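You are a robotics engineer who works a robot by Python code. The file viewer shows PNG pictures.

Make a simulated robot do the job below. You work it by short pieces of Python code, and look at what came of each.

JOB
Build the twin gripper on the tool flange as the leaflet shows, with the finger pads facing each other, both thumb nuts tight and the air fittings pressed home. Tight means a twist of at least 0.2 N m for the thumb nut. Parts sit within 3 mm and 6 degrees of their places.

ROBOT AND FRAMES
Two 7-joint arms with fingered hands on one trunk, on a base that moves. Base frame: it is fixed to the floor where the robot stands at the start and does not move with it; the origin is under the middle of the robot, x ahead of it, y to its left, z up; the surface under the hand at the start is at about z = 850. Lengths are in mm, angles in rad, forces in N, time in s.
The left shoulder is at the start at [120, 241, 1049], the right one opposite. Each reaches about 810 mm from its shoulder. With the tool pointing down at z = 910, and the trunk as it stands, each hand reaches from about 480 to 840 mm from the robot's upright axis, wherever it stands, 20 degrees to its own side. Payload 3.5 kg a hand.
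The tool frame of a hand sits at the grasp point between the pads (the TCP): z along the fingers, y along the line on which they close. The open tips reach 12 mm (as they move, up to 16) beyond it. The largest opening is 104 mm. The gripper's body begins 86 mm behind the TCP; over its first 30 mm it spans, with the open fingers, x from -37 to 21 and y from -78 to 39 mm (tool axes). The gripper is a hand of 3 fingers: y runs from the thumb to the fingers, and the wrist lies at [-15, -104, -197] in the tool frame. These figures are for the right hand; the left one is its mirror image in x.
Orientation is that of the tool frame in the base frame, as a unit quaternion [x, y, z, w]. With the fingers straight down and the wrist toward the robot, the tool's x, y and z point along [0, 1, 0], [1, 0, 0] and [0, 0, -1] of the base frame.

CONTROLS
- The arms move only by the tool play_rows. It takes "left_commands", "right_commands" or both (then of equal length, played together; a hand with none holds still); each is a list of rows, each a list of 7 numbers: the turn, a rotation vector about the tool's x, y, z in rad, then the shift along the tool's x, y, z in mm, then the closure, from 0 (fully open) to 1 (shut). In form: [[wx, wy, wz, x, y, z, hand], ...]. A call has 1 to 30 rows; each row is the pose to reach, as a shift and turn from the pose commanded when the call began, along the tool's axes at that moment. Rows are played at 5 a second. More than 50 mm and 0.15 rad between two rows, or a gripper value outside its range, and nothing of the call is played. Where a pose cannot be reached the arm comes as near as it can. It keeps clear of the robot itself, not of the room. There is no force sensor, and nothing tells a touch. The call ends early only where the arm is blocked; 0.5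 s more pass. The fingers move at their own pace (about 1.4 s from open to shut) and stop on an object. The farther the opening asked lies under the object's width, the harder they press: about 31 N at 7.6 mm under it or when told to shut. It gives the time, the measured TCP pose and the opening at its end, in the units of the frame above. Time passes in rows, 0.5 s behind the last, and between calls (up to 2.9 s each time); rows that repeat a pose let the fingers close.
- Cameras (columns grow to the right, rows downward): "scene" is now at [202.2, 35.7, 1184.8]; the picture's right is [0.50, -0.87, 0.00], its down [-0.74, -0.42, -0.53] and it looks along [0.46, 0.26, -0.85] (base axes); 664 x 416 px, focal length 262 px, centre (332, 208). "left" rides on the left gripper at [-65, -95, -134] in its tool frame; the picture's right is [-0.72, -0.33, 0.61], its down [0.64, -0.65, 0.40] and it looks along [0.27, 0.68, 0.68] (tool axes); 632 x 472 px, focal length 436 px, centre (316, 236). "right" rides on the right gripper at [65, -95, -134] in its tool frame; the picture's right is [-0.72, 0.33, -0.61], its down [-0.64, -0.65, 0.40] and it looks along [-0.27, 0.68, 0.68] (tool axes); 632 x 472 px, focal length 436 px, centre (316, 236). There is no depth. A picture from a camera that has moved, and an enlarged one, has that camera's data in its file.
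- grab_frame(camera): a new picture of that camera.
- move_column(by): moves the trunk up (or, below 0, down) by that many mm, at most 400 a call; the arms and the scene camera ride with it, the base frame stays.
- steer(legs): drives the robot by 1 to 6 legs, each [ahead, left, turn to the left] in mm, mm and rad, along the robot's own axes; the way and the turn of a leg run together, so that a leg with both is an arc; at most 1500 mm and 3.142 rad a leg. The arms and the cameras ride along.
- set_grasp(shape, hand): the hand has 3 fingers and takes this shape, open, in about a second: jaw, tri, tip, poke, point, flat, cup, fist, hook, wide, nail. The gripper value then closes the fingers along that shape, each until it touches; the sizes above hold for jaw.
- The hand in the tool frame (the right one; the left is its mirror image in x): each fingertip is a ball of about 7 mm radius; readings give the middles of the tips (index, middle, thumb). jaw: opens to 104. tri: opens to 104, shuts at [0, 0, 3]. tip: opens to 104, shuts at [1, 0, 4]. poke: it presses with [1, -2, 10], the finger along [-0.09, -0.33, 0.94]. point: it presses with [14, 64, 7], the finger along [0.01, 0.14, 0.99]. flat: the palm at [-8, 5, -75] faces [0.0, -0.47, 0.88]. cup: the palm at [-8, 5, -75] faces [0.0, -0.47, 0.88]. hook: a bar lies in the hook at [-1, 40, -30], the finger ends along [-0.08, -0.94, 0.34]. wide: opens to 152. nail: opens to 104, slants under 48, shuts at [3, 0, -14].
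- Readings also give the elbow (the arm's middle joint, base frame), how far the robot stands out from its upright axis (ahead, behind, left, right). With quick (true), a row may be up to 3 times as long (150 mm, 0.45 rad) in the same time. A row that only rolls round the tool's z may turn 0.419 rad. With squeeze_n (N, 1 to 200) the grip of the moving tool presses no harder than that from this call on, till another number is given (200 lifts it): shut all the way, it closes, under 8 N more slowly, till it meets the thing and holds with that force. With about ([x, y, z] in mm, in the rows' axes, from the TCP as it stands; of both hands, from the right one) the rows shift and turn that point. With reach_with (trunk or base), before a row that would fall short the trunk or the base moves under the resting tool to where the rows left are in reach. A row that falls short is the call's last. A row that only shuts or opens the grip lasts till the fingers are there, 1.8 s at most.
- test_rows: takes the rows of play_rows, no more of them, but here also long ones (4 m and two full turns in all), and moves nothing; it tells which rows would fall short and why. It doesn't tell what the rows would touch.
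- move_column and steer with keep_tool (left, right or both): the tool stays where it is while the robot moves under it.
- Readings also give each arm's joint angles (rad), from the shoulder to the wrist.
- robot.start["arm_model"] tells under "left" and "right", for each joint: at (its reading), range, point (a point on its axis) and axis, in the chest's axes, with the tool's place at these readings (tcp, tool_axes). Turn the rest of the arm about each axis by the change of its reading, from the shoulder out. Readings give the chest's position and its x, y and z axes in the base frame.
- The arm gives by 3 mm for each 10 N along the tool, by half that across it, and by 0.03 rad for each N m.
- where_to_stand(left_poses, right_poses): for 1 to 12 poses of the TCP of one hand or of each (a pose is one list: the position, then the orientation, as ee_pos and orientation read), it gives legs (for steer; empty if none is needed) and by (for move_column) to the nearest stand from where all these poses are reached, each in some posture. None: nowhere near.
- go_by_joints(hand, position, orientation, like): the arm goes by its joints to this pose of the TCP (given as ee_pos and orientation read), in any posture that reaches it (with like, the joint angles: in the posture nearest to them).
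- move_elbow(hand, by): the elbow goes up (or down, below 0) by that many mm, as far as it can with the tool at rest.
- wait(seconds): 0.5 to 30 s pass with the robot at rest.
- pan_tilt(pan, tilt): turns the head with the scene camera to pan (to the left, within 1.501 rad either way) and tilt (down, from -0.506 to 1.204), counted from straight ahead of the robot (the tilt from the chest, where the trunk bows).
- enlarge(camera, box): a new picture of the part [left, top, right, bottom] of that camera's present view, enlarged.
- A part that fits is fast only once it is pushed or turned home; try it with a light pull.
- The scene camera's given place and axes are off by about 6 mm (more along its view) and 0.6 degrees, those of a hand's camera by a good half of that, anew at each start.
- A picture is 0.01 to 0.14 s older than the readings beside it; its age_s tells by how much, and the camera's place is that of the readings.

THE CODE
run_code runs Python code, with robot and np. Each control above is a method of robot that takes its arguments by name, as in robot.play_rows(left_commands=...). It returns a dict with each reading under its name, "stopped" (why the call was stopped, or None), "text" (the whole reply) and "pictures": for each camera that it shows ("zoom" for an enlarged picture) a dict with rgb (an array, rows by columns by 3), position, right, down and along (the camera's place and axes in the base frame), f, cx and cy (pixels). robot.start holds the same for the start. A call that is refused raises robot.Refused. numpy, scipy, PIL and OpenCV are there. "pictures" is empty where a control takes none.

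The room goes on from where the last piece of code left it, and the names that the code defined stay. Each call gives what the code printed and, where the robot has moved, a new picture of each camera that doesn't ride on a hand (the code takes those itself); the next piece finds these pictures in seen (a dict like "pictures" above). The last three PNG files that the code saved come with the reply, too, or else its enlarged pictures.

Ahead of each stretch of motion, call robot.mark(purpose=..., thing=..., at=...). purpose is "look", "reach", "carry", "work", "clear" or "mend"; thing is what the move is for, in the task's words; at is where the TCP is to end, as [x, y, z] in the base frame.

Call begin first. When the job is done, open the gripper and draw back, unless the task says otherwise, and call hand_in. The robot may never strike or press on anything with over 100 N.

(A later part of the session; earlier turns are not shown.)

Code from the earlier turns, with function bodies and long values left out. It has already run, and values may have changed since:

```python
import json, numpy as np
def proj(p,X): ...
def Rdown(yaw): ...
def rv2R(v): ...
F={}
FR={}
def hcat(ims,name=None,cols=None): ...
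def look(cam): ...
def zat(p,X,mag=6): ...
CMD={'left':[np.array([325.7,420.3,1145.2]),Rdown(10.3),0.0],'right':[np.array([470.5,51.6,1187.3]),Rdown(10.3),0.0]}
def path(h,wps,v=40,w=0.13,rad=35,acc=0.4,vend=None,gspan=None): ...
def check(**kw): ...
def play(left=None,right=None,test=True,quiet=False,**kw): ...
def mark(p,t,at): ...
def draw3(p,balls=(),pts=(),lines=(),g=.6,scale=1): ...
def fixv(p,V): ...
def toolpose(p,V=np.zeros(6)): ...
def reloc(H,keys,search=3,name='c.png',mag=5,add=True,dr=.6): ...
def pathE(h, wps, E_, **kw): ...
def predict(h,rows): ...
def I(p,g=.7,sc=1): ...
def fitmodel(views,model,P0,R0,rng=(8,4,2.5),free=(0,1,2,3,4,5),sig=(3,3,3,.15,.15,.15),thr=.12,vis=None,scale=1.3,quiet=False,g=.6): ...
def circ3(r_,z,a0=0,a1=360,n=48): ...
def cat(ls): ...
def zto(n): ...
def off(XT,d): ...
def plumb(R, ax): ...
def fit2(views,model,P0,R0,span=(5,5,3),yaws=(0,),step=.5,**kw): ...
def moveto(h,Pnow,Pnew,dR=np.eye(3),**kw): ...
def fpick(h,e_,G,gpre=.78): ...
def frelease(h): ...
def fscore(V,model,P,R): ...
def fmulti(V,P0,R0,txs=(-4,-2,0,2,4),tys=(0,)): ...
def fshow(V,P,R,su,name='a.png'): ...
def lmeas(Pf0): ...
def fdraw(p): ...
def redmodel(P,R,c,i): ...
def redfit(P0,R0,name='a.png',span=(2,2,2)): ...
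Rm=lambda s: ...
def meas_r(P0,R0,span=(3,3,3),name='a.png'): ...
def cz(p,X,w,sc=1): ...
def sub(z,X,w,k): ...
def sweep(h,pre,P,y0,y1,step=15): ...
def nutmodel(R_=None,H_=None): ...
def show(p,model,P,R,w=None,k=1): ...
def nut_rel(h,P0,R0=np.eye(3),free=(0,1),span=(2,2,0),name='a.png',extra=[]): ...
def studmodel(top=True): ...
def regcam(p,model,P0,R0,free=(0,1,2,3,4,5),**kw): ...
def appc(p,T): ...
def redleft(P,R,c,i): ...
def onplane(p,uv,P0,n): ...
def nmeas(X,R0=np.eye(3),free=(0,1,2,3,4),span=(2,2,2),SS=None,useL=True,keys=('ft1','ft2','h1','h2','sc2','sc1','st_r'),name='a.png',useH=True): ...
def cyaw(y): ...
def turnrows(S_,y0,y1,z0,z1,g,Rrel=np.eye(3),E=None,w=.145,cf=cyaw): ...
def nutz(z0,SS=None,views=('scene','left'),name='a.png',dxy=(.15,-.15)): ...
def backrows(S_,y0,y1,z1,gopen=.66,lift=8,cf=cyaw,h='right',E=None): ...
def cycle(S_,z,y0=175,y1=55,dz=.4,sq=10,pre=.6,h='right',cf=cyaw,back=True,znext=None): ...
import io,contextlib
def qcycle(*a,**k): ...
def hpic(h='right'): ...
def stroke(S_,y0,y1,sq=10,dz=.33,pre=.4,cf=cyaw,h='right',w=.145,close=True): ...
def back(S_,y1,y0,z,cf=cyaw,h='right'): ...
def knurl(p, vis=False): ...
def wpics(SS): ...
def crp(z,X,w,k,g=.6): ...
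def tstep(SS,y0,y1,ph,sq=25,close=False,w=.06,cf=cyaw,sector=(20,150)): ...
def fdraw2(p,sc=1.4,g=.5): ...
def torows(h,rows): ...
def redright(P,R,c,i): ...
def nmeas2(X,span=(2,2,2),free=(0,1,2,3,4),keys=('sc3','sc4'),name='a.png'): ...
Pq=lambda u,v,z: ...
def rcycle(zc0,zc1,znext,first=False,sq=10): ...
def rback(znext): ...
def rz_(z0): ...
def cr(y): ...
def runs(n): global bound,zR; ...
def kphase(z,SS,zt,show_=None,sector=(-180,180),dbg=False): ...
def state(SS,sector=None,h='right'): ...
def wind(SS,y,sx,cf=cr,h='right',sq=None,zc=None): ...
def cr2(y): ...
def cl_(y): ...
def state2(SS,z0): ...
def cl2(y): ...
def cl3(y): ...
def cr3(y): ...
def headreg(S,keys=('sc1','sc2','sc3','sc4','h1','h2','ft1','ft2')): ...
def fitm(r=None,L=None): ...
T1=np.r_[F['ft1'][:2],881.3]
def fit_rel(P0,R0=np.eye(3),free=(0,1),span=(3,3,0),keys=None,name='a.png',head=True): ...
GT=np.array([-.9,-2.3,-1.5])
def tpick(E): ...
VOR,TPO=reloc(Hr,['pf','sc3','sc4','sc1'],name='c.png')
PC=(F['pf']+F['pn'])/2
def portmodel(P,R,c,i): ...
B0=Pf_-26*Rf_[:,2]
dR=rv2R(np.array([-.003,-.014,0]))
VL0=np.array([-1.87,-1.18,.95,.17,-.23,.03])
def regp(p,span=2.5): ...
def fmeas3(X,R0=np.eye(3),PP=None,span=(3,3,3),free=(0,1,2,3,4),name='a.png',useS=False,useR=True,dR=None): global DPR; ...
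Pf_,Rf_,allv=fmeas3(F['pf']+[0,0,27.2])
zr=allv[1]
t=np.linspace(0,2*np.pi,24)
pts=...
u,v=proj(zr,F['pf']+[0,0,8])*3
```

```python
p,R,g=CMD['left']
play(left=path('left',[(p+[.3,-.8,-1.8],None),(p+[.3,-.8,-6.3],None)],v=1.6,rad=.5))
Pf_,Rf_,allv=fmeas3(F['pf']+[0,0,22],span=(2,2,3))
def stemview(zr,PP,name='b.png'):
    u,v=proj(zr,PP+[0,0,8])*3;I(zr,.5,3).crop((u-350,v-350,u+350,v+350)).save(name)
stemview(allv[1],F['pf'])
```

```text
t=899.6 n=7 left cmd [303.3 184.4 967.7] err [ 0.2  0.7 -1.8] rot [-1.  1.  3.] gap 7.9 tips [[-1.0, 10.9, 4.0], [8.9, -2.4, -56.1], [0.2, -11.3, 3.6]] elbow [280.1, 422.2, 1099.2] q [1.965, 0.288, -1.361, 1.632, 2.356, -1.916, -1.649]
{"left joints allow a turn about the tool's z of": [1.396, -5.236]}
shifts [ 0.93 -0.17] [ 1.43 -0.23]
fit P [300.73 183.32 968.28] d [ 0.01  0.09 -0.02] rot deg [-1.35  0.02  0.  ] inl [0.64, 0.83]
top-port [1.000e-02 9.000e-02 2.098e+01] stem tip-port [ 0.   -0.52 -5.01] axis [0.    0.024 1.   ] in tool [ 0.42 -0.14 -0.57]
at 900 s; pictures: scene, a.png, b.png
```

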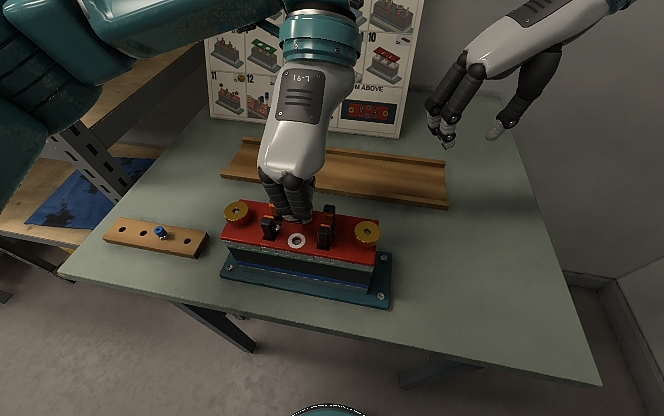

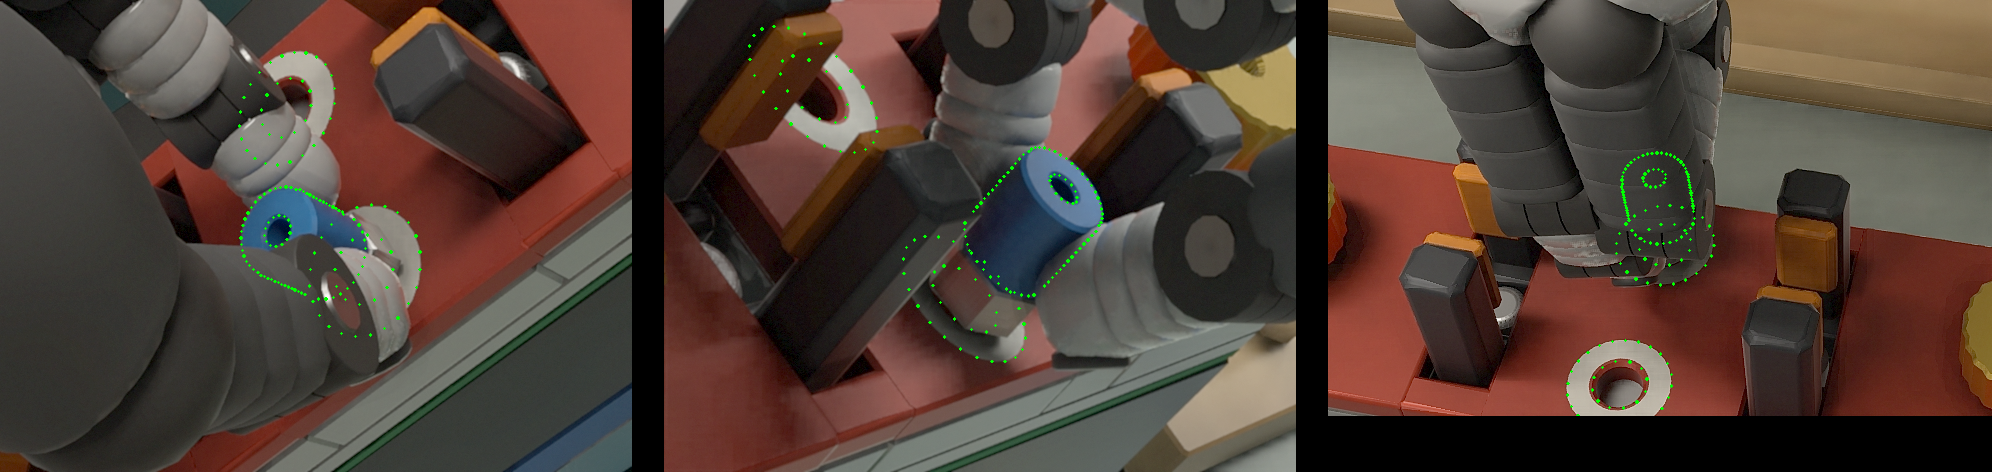

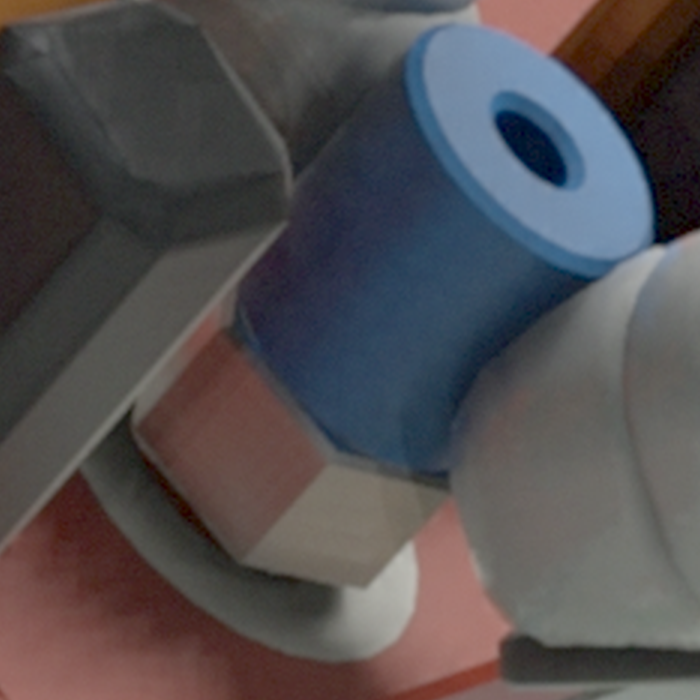

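```python
p,R,g=CMD['left']
play(left=path('left',[(p+[0,.1,-3],None)],v=1.3))
Pf_,Rf_,allv=fmeas3(F['pf']+[0,0,20],span=(1,1,2));stemview(allv[1],F['pf'])
```

```text
t=900.7 n=5 left cmd [303.3 184.5 964.7] err [0.  0.6 1.2] rot [ 2. -2.  6.] gap 7.9 tips [[-1.0, 10.9, 4.0], [8.9, -2.4, -56.1], [0.2, -11.3, 3.6]] elbow [280.8, 421.7, 1098.5] q [1.962, 0.288, -1.363, 1.635, 2.353, -1.915, -1.651]
{"left joints allow a turn about the tool's z of": [1.396, -5.236]}
shifts [ 2.18 -1.02] [ 1.3  -0.03]
fit P [300.66 183.24 967.09] d [-0.06  0.01  0.29] rot deg [-0.29 -0.41  0.  ] inl [0.68, 0.85]
top-port [-6.000e-02  1.000e-02  1.979e+01] stem tip-port [ 0.13 -0.12 -6.2 ] axis [-0.007  0.005  1.   ] in tool [ 0.   -1.25 -2.24]
at 901 s; pictures: scene, a.png, b.png
```

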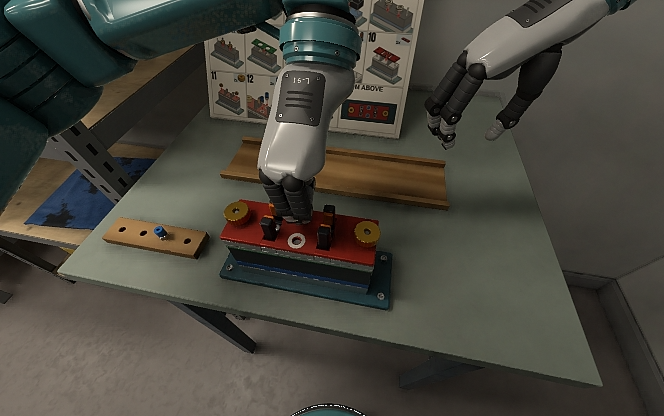

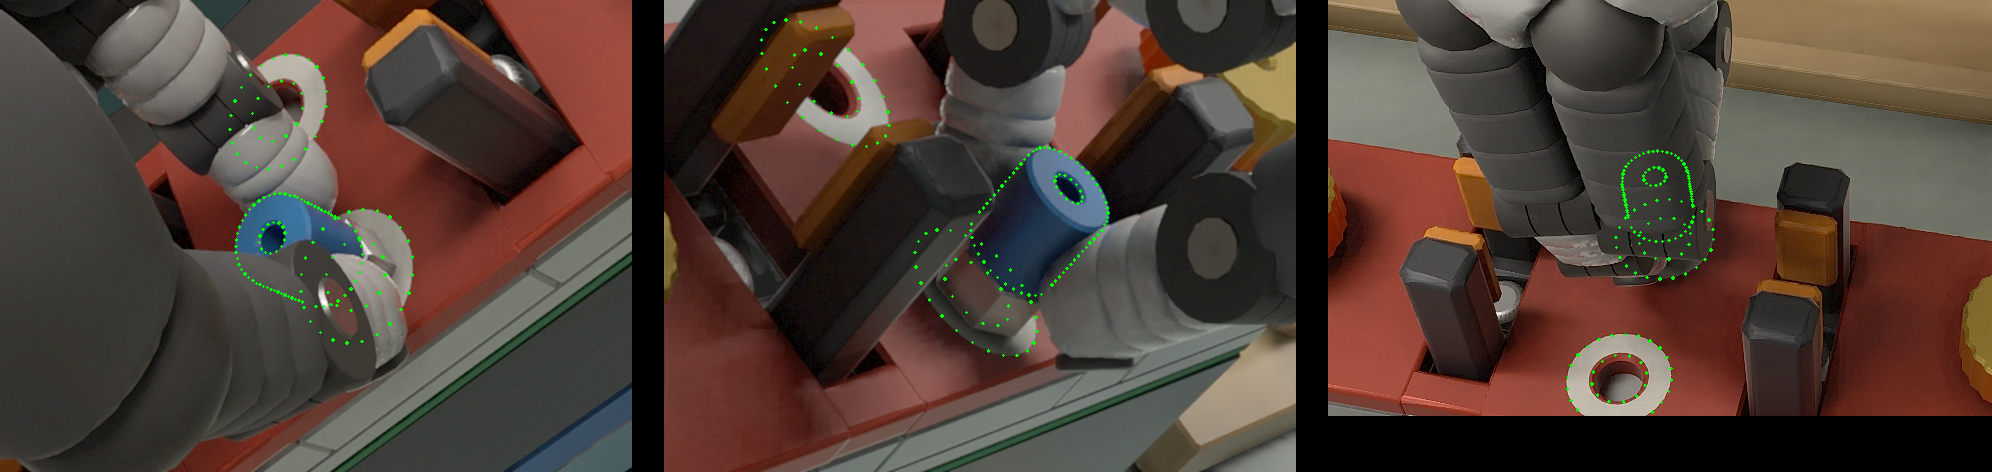

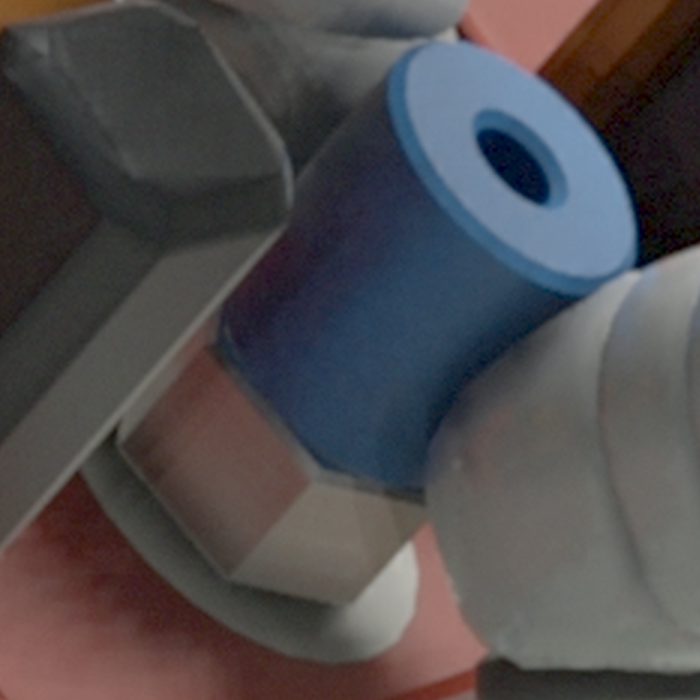

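```python
p,R,g=CMD['left']
mark('clear','air fitting',p+[0,0,45])
with contextlib.redirect_stdout(io.StringIO()): play(left=[(p+[0,0,1],R,.86),(p+[0,0,1.5],R,.76),(p+[0,0,1.5],R,.76)],squeeze_n=200,quiet=True,test=False)
c=CMD['left'];yw=-100;Rf1=Rdown(yw);pp=T1-Rf1@GT
rl=path('left',[(c[0]+[0,0,46],None),((275,300,1005),-130),(pp+[0,0,55],yw,.72),(pp+[0,0,17]+[1.2,1.3,0],yw)],v=34,w=.135,rad=22,vend=5,acc=.3)
print(len(rl),check(left=rl));predict('left',rl)
```

```text
17 ['every row is in reach']
min clear post/leaflet/stud, elbow z [  23.  219.  102. 1059.] end q [ 1.84  1.34 -1.44  2.04  2.24 -1.46 -1.22] elbow [  45.  610. 1059.]
at 903 s; pictures: scene
```

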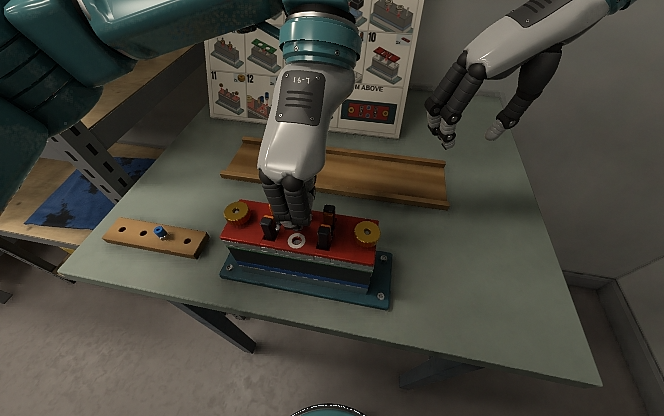

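```python
yw=-75;Rf1=Rdown(yw);pp=T1-Rf1@GT
rl=path('left',[(c[0]+[0,0,46],None),((275,300,1005),-115),(pp+[0,0,55],yw,.72),(pp+[0,0,17]+[.8,1.3,0],yw)],v=34,w=.14,rad=22,vend=5,acc=.3)
print(len(rl),check(left=rl));predict('left',rl)
mark('reach','air fitting',pp)
play(left=rl)
F['h3']=np.r_[F['ft2'][:2],F['h2'][2]];FR['h3']=FR['h2']
E,n,Pf_,Rf_=fit_rel(T1,keys=('ft1','h1','h2','h3','sc2','sc1'))
```

```text
19 ['every row is in reach']
min clear post/leaflet/stud, elbow z [  44.  219.  103. 1061.] end q [ 1.9   1.49 -1.49  2.18  2.13 -1.23 -0.85] elbow [-1.000e+00  6.130e+02  1.061e+03]
t=907.1 n=19 left cmd [266.  396.7 896.8] err [-1.   0.8 -0.1] rot [-4. -1. -1.] gap 24.7 tips [[-0.2, 21.1, 5.0], [8.7, -4.6, -47.3], [0.7, -21.4, 3.0]] elbow [-0.8, 613.7, 1058.0] q [1.862, 1.492, -1.438, 2.187, 2.129, -1.237, -0.843]
{"left joints allow a turn about the tool's z of": [2.793, -0.698]}
reloc n 4 V [ 0.07 -0.76  2.1  -0.17 -0.36 -0.52] res [0.05 0.07 0.18 0.23] TCP-cmd [ 0.29 -1.6  -2.22] rot [-2.7 -1.7 -1.9]
fit P [263.85 397.42 881.3 ] d [0.13 0.03 0.  ] rot deg [0. 0. 0.] inl [0.99, 0.9]
top in tool [-1.75 -2.91 13.27] axis in tool [ 0.001  0.003 -1.   ] axis [0. 0. 1.]
at 907 s; pictures: scene, a.png
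```

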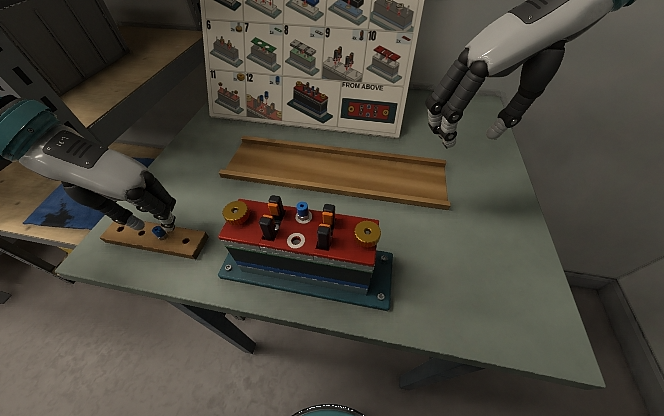

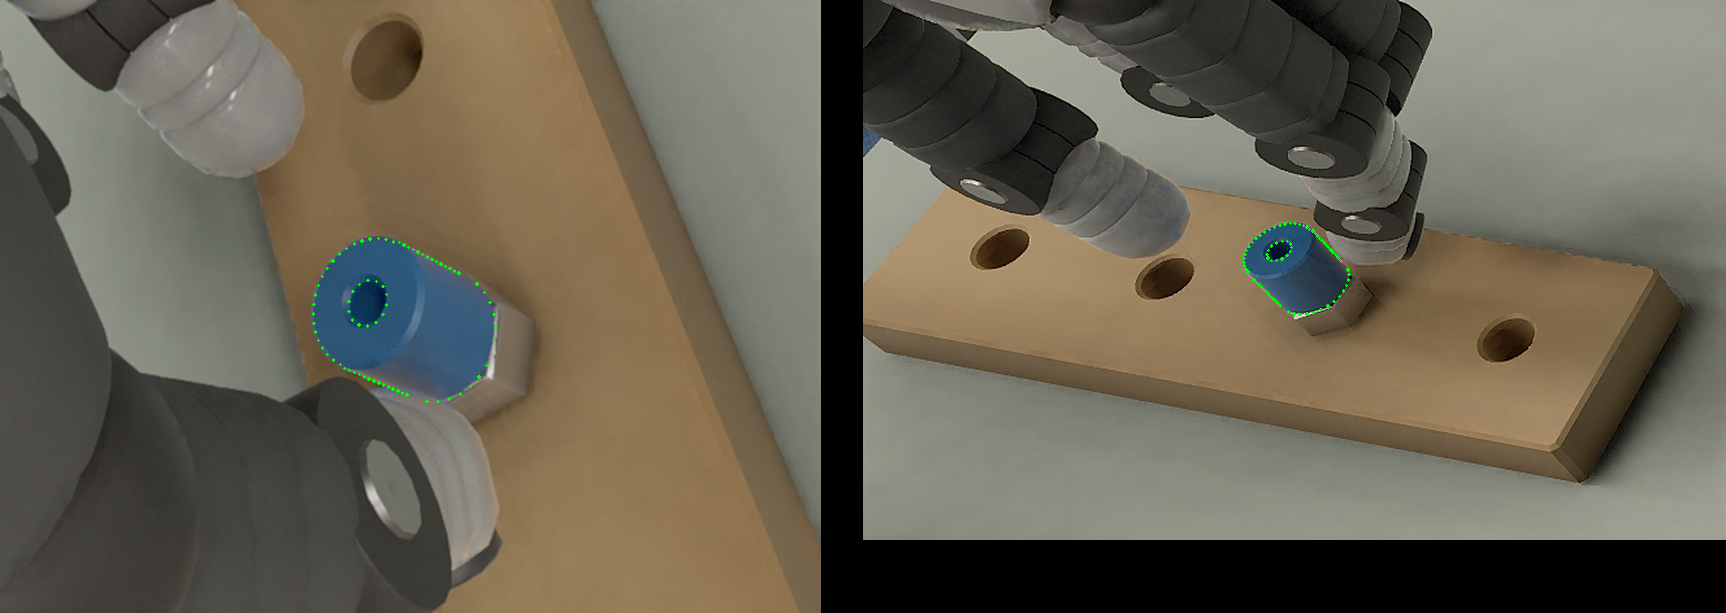

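```python
zhold=zat(look('scene'),T1-[0,0,12],6)
GT=np.array([-.5,-1.4,-1.5]);tpick(E)
E,n,Pf_,Rf_=fit_rel(T1,keys=('h1','h2','h3','sc2','sc1'),span=(2,2,0),free=(0,1,3,4))
```

```text
t=910.2 n=4 left cmd [264.4 397.8 882. ] err [-0.5 -0.6  0.3] rot [-4. -1. -1.] gap 5.1 tips [[-1.7, 8.7, 4.9], [8.7, -4.5, -54.9], [0.7, -14.0, 3.3]] elbow [-6.3, 612.2, 1056.2] q [1.829, 1.503, -1.456, 2.196, 2.107, -1.203, -0.869]
{"left joints allow a turn about the tool's z of": [2.793, -0.698]}
reloc n 3 V [-0.39 -1.1   1.27 -0.07 -0.47 -0.61] res [0.11 0.21 0.28] TCP-cmd [ 0.71 -2.28 -1.79] rot [-3.2  0.4 -2.3]
fit P [262.98 399.14 881.3 ] d [-0.24  0.25  0.  ] rot deg [-0.43 -0.93  0.  ] inl [0.62, 0.4]
top in tool [-1.13 -4.01 -1.08] axis in tool [-0.015 -0.008 -1.   ] axis [-0.016  0.007  1.   ]
at 910 s; pictures: scene, a.png
```

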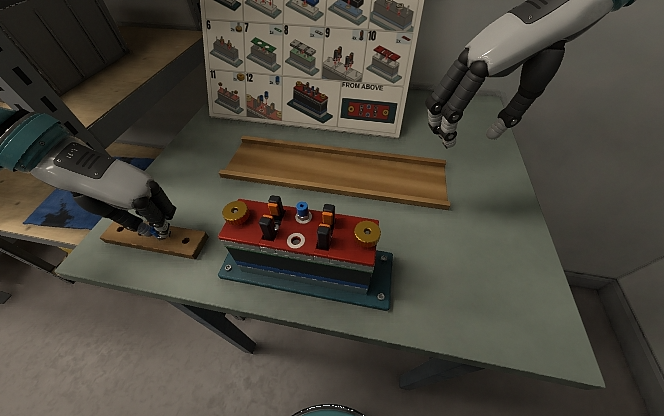

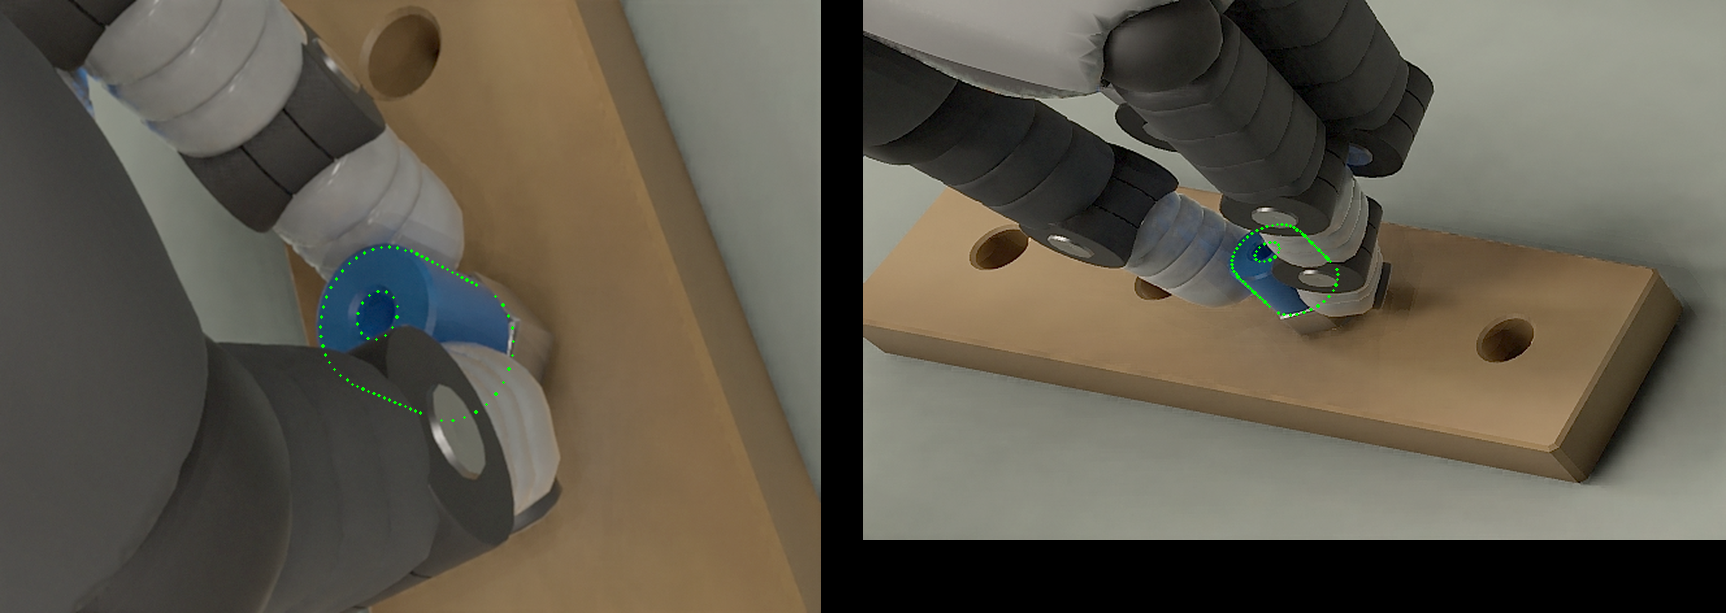

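```python
p,R,g=CMD['left']
mark('carry','air fitting',F['pn']+[0,0,20])
play(left=path('left',[(p+[0,0,22],None)],v=6))
E,n,Pf_,Rf_=fit_rel(Pf_+[0,0,22],keys=('h1','h2','h3','sc2','sc1'),span=(2,2,2),free=(0,1,2,3,4))
```

```text
t=911.7 n=6 left cmd [264.4 397.8 904. ] err [-1.2  1.3 -0.9] rot [-2. -0. -1.] gap 5.1 tips [[-1.7, 8.7, 4.9], [8.6, -4.5, -56.3], [0.7, -14.0, 3.3]] elbow [-4.0, 613.7, 1058.3] q [1.862, 1.497, -1.412, 2.187, 2.142, -1.258, -0.838]
{"left joints allow a turn about the tool's z of": [2.793, -0.698]}
reloc n 2 V [ 0.73 -1.45  0.45  0.23  0.15 -0.03] res [0.04 0.04] TCP-cmd [-0.2  -0.93 -2.21] rot [-1.4  0.3 -1.7]
fit P [261.96 400.42 903.19] d [-0.02 -0.22 -0.11] rot deg [ 0.8  -1.84  0.  ] inl [0.71, 0.64]
top in tool [-1.24 -3.97 -1.38] axis in tool [-0.035  0.007 -0.999] axis [-0.032 -0.014  0.999]
at 912 s; pictures: scene, a.png
```

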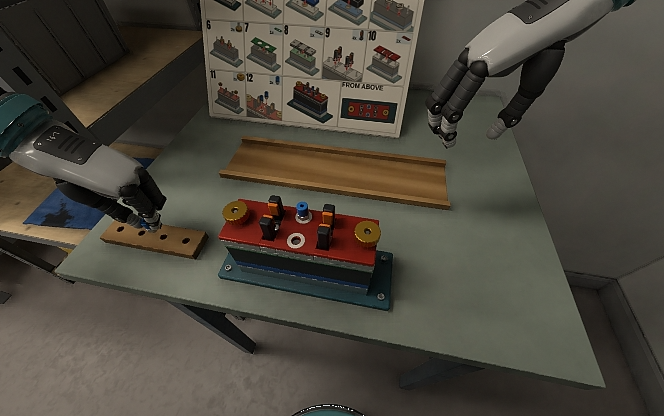

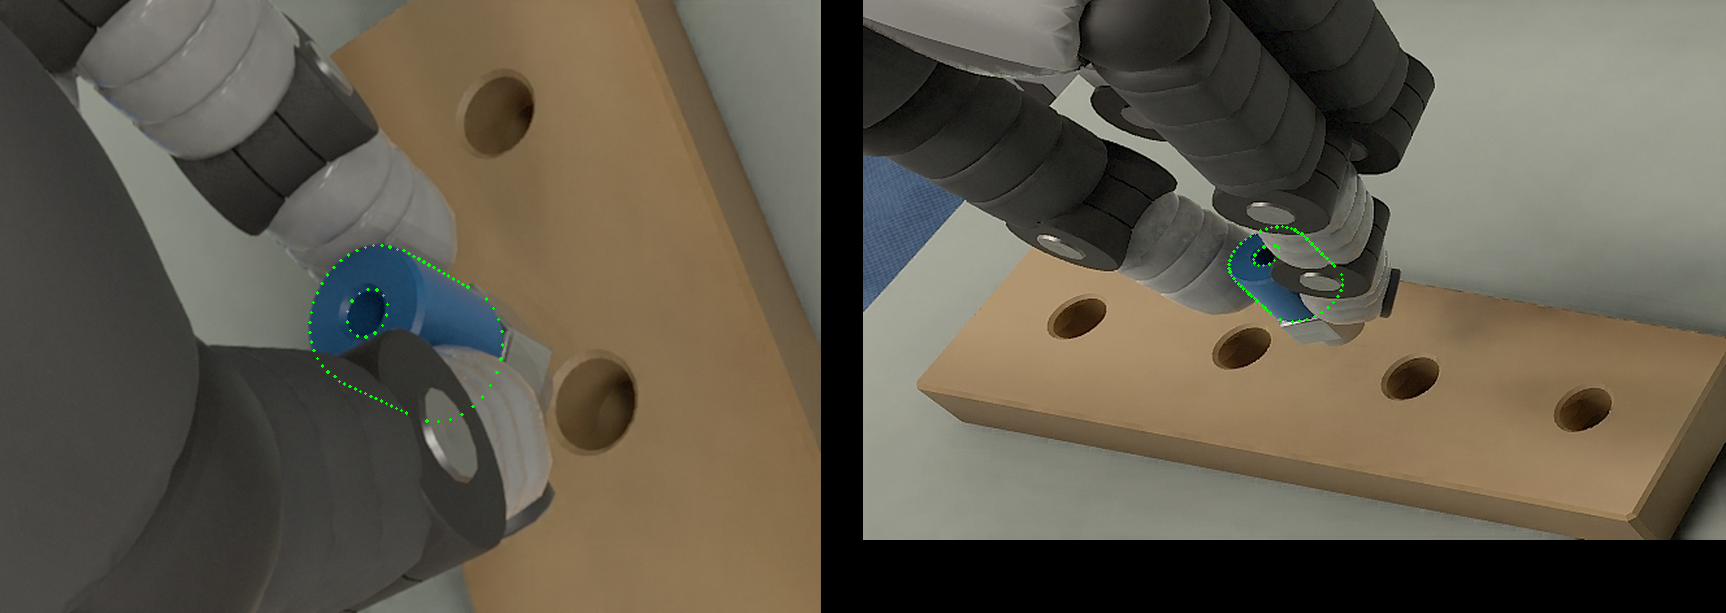

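```python
S=look('scene');HR=look('right');HL=look('left')
a=I(zat(S,F['pn']+[15,0,8],5),.8,1.2); b=I(fixv(zat(HR,F['pn']+[15,0,10],5),VOR),.8,1.2); c=I(HL,.8,1.0)
hcat([a,b,c],'a.png')
```

```text
at 912 s; pictures: none, as the robot has not moved
```

View a.png

```text
The path a.png is not an absolute path, it should start with `/`. Maybe you meant /a.png?
```

```python
import os;print(os.getcwd())
hcat([a,b],'b.png');c.save('c.png')
```

```text
/workdir/runs/start0
at 912 s; pictures: b.png, c.png
```

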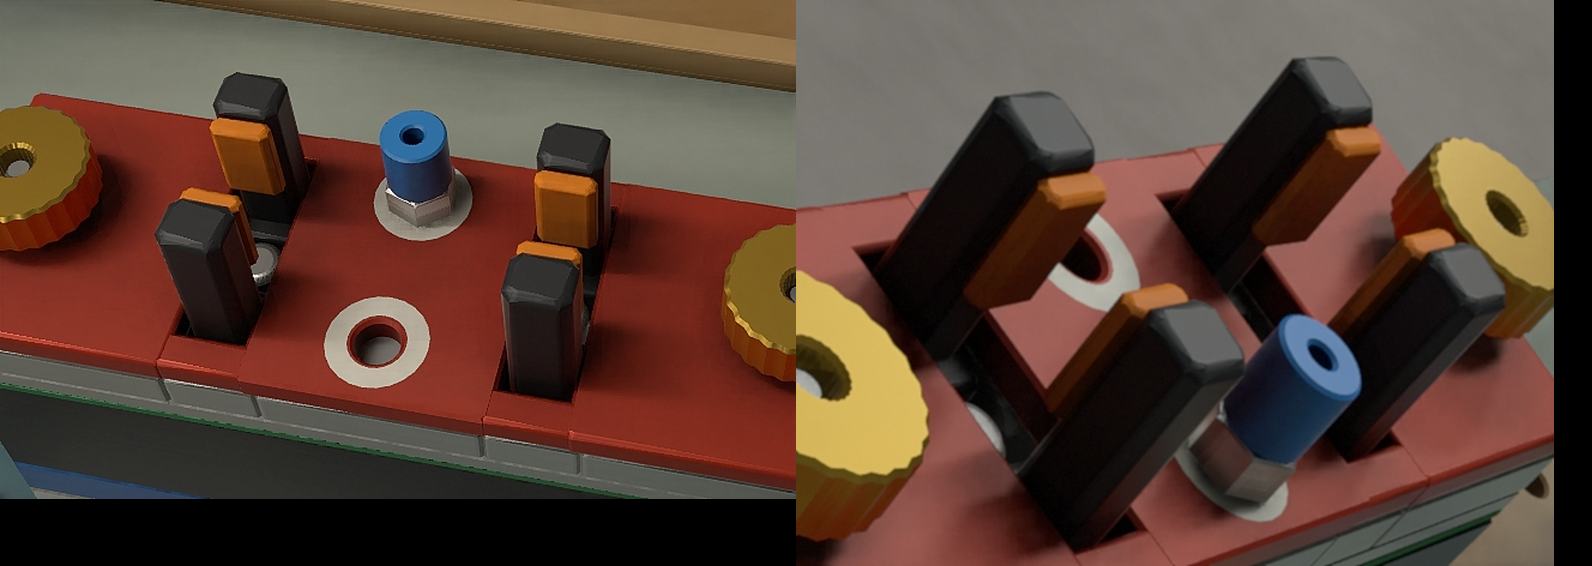

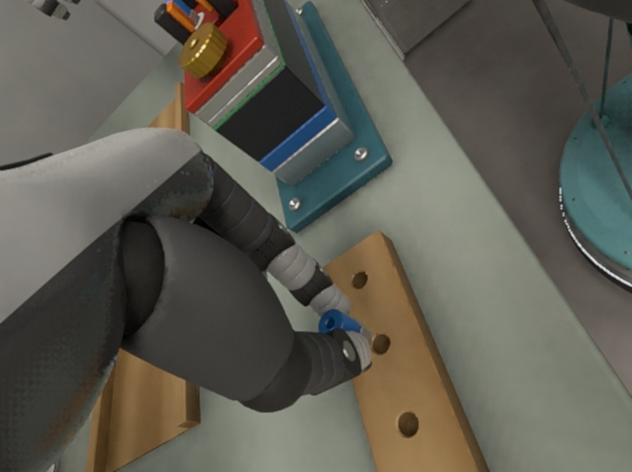

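```python
p,R,g=CMD['left'];Rp=plumb(Rdown(-152),n)
c_=np.array([2.8,1.8,1.0]);hv=F['pn']+[0,0,32]+c_
rows=pathE('left',[(p+R@E+[2,-4,75],Rdown(-85)),((272,255,1018),Rdown(-140)),(hv+[0,0,34],Rp),(hv,Rp)],E,v=32,w=.13,rad=22,vend=4,acc=.3)
predict('left',rows);print(check(left=rows))
for r_ in rows: print((r_[0]).round(0),end=' ')
```

```text
min clear post/leaflet/stud, elbow z [  36.  248.  101. 1060.] end q [ 1.99  0.41 -1.33  1.81  2.42 -1.69 -1.25] elbow [ 264.  456. 1100.]
['every row is in reach']
[265. 397. 913.] [265. 396. 932.] [265. 395. 960.] [266. 386. 978.] [266. 366. 986.] [267. 347. 991.] [268. 328. 996.] [ 268.  310. 1001.] [ 269.  291. 1006.] [ 269.  272. 1011.] [ 270.  248. 1015.] [ 269.  227. 1015.] [ 269.  204. 1014.] [ 269.  186. 1010.] [ 269.  180. 1001.] [269. 179. 991.] [269. 179. 983.] [269. 179. 979.]
at 912 s; pictures: scene
```

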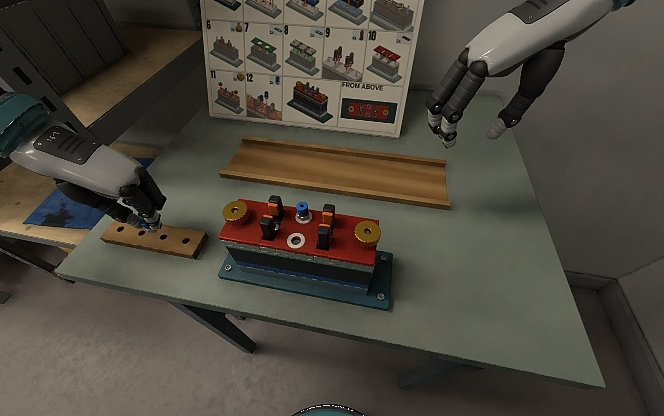

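```python
mark('carry','air fitting',F['pn']+[0,0,19])
play(left=rows)
X=F['pn']+[0,0,32]
P,R_,vs=fmeas3(X,PP=F['pn'],span=(4,4,3),dR=DPR,useS=True)
```

```text
t=915.8 n=18 left cmd [268.8 178.9 978.9] err [ 1.  -0.2 -0.2] rot [ 2. -1.  7.] gap 5.9 tips [[-1.4, 7.7, 5.1], [9.2, -3.6, -56.7], [-1.3, -13.9, 3.1]] elbow [258.5, 456.2, 1108.4] q [1.995, 0.419, -1.37, 1.813, 2.421, -1.667, -1.279]
{"left joints allow a turn about the tool's z of": [1.92, -4.712]}
shifts [ 0.78 -1.58] [ 1.3  -0.03]
fit P [269.   178.79 978.21] d [ 0.06 -0.25 -0.09] rot deg [ 1.89 -0.19  0.  ] inl [0.71, 0.59, 0.26]
top-port [ 0.06 -1.25 30.91] stem tip-port [ 0.15 -0.39  4.93] axis [-0.003 -0.033  0.999] in tool [-0.7  -2.91  0.29]
at 916 s; pictures: scene, a.png
```

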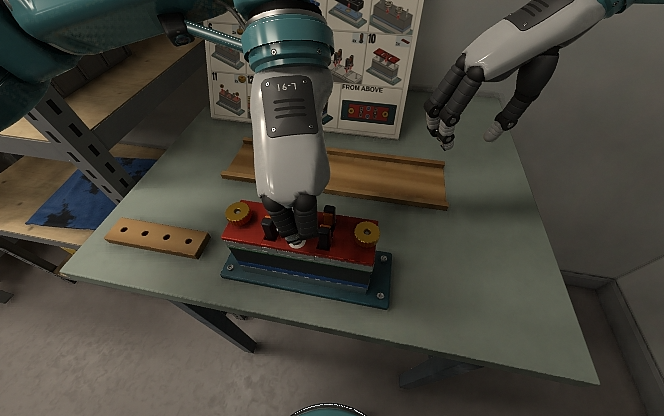

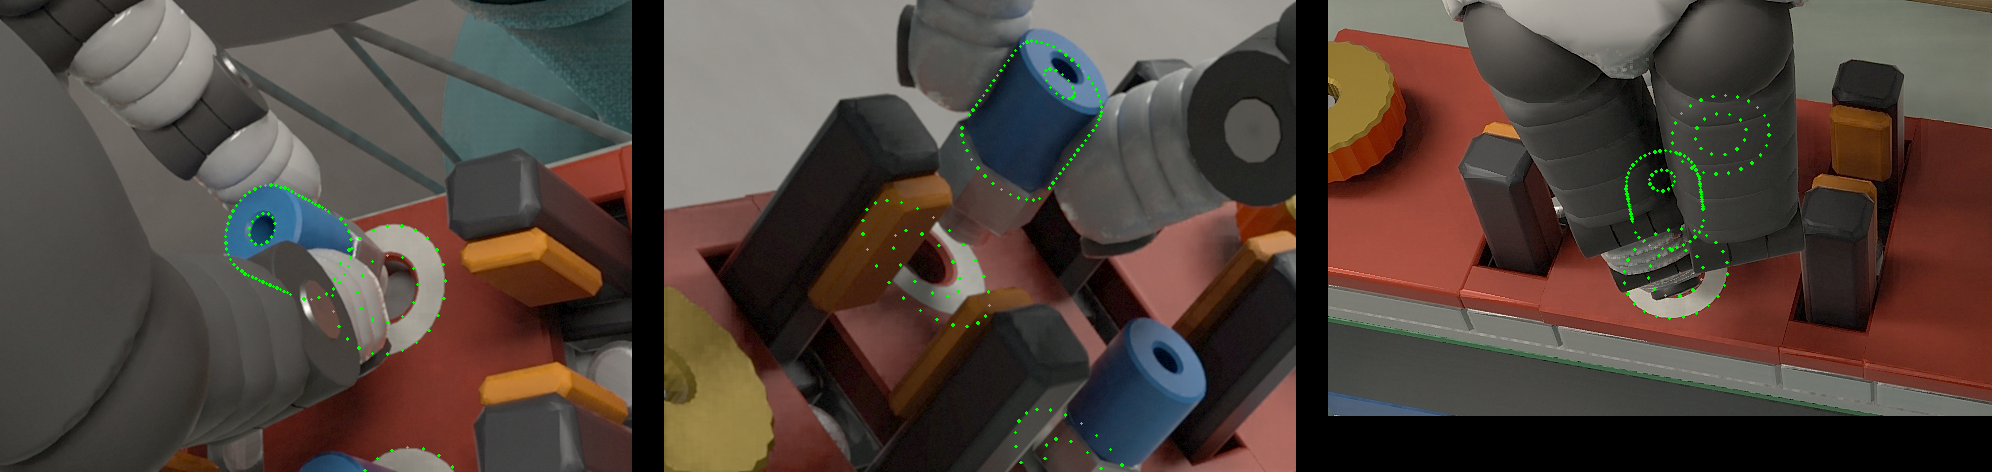

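```python
P,R_,vs=fmeas3(X,PP=F['pn'],span=(4,4,3),dR=DPR,useS=False)
P2,R2,vs2=fmeas3(X,PP=F['pn'],span=(4,4,3),dR=None,useS=False,name='c.png')
stemview(vs[1],F['pn'])
```

```text
shifts [ 0.78 -1.56] [ 1.3  -0.03]
fit P [268.97 178.75 978.21] d [ 0.03 -0.29 -0.09] rot deg [ 2.3  -0.96  0.  ] inl [0.69, 0.58]
top-port [ 3.000e-02 -1.290e+00  3.091e+01] stem tip-port [ 0.47 -0.25  4.94] axis [-0.017 -0.04   0.999] in tool [-0.69 -2.87  0.29]
shifts [ 0.77 -1.57] [-0.08  0.67]
fit P [269.48 179.32 979.03] d [ 0.04 -0.22 -0.27] rot deg [1.79 0.42 0.  ] inl [0.77, 0.86]
top-port [ 0.54 -0.72 31.73] stem tip-port [0.35 0.09 5.74] axis [ 0.007 -0.031  0.999] in tool [-0.98 -3.56 -0.52]
at 916 s; pictures: a.png, c.png, b.png
```

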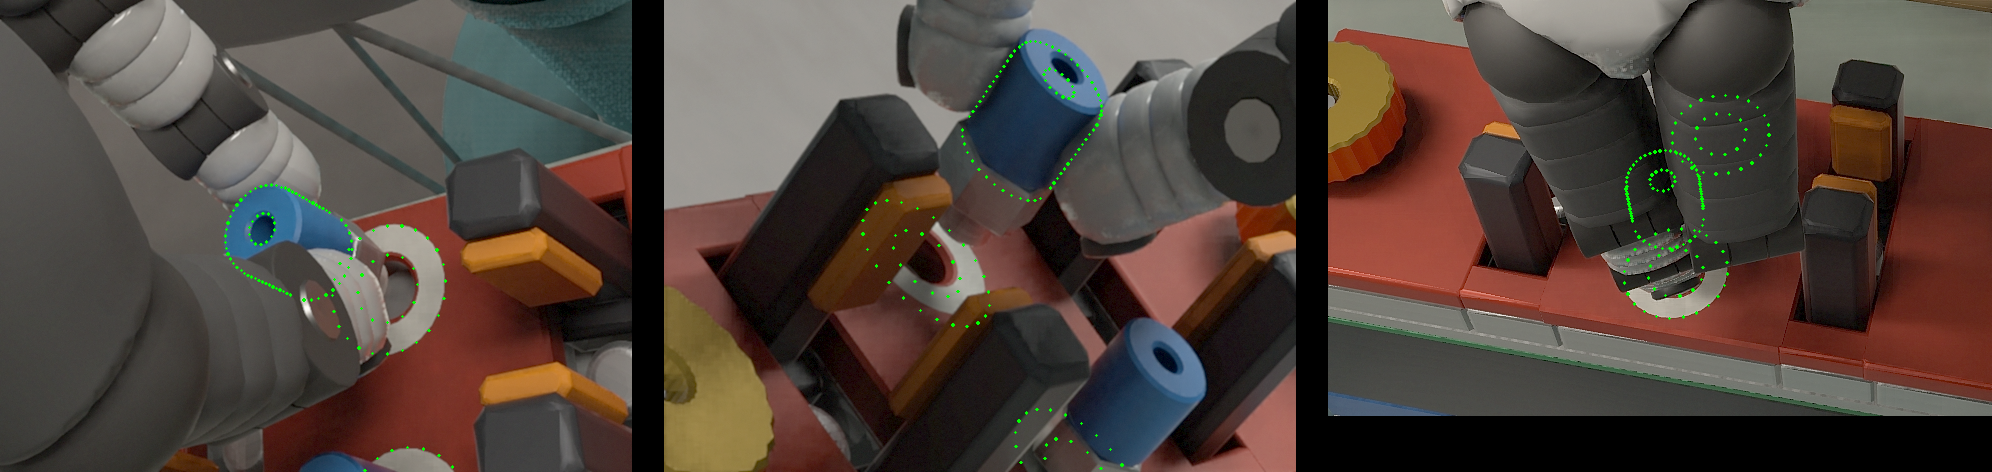

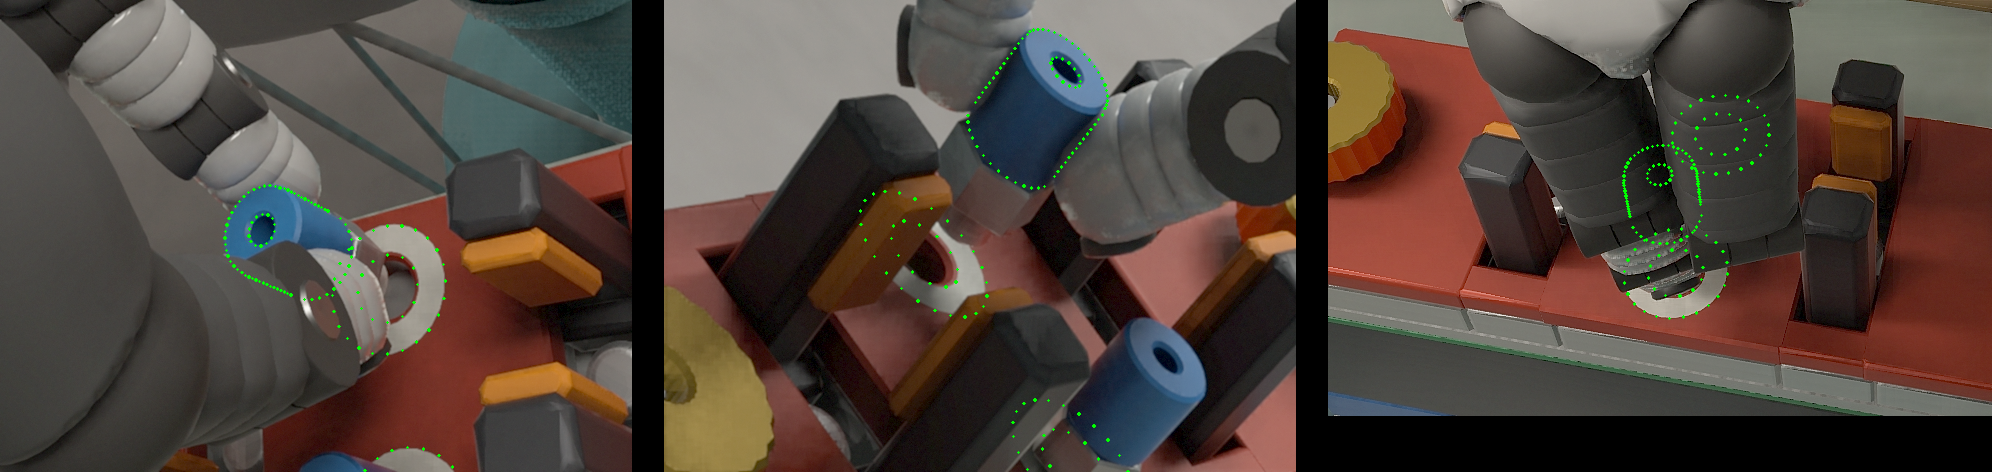

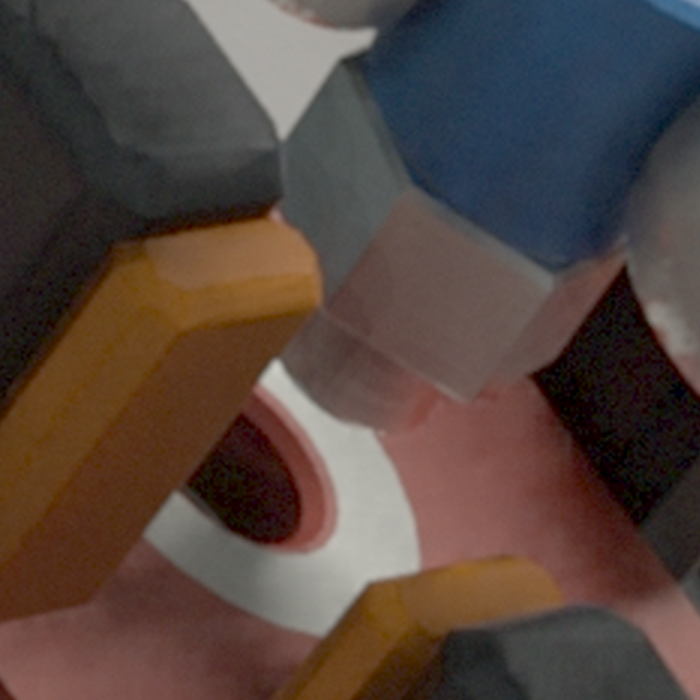

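```python
P,R_=P2,R2
dR=zto(R_[:,2]).T
rows=moveto('left',P,F['pn']+[0,0,27.5],dR,v=3,acc=1,vend=3)
p,R,g=rows[-1]
rows+= [(p+[0,0,-d],R,g) for d in (2,4,5.5,7,7.8)]
mark('carry','air fitting',rows[-1][0])
play(left=rows)
P,R_,vs=fmeas3(F['pn']+[0,0,20.5],PP=F['pn'],span=(2,2,4),dR=None,useS=False)
stemview(vs[1],F['pn'])
```

```text
t=917.6 n=7 left cmd [268.3 179.6 966.9] err [-0.8  1.4  0. ] rot [ 0. -4. -3.] gap 4.0 tips [[-1.4, 7.7, 5.1], [9.2, -3.6, -56.7], [-0.1, -14.7, 3.3]] elbow [258.8, 464.4, 1101.1] q [1.99, 0.447, -1.386, 1.847, 2.417, -1.632, -1.316]
{"left joints allow a turn about the tool's z of": [1.92, -1.92]}
shifts [ 1.03 -0.24] [0.59 1.21]
fit P [267.49 179.71 965.76] d [ 0.05  0.17 -0.04] rot deg [-1.76 -0.82  0.  ] inl [0.72, 0.59]
top-port [-1.45 -0.33 18.46] stem tip-port [-1.08 -1.13 -7.52] axis [-0.014  0.031  0.999] in tool [-0.69 -3.28  0.19]
at 918 s; pictures: scene, a.png, b.png
```

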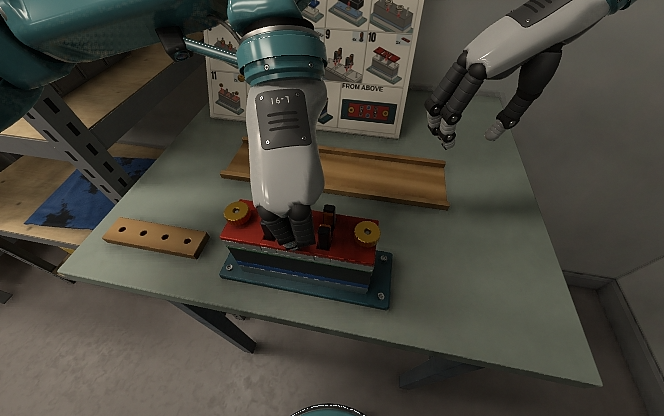

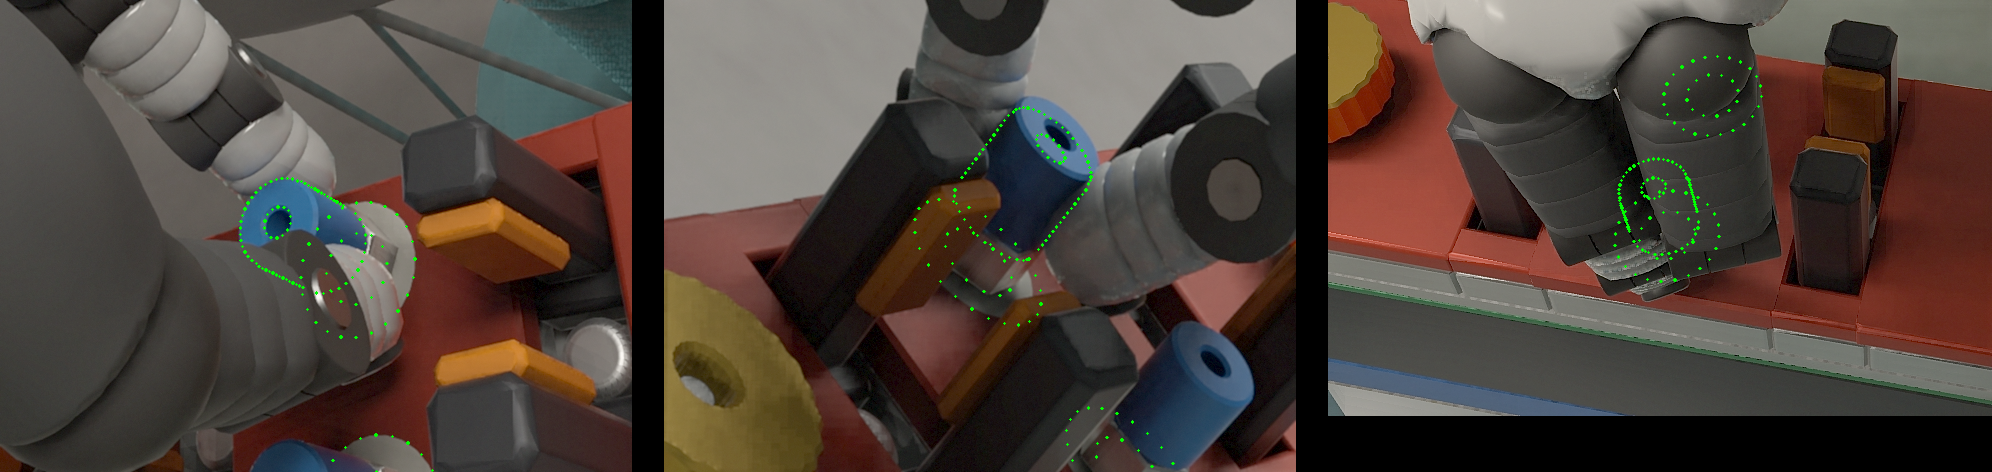

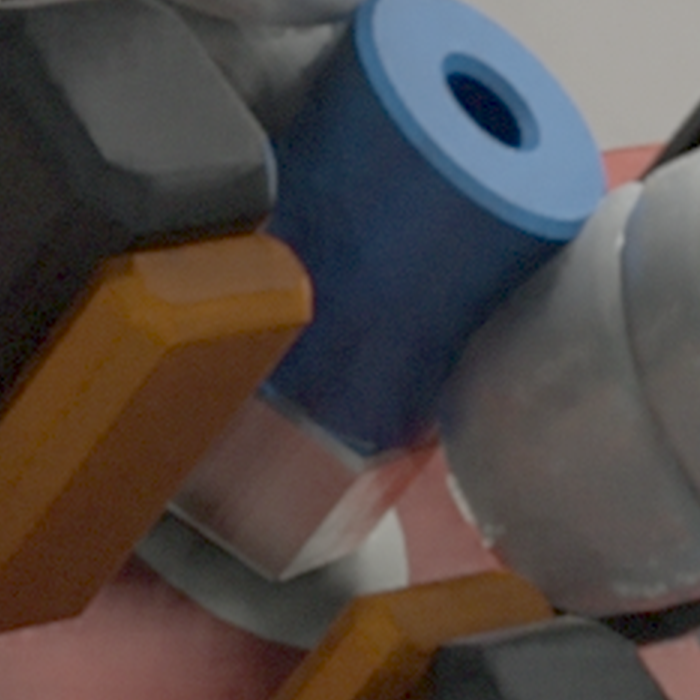

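```python
HR=look('right')
def both_r():
    HR=look('right');out=[];ims=[]
    for k in('pf','pn'):
        z=fixv(zat(HR,F[k]+[0,0,12],6),VOR)
        P,R=fit2([z],fitm(),F[k]+[0,0,19.8],np.eye(3),span=(3,3,0),step=.25,free=(0,1),sig=(3,3,3,.15,.15,.1),quiet=True)
        print(k,(P-F[k]).round(2));ims.append(show(z,fitm(),P,R,None,1.3));out.append(P-F[k])
    hcat(ims,'b.png');return out
o=both_r()
P,R_,vs=fmeas3(F['pn']+[0,0,20],PP=F['pn'],span=(2,2,3),dR=np.r_[o[0][:2],0],useS=False)
```

```text
pf [-0.1   0.89 19.8 ]
pn [-1.19  1.33 19.8 ]
shifts [ 1.02 -0.19] [0.59 1.21]
fit P [268.   180.59 967.1 ] d [ 0.06  0.05 -0.2 ] rot deg [-1.25 -0.99  0.  ] inl [0.73, 0.74]
top-port [-0.94  0.55 19.8 ] stem tip-port [-0.49 -0.02 -6.19] axis [-0.017  0.022  1.   ] in tool [-1.29 -4.14 -1.15]
at 918 s; pictures: b.png, a.png
```

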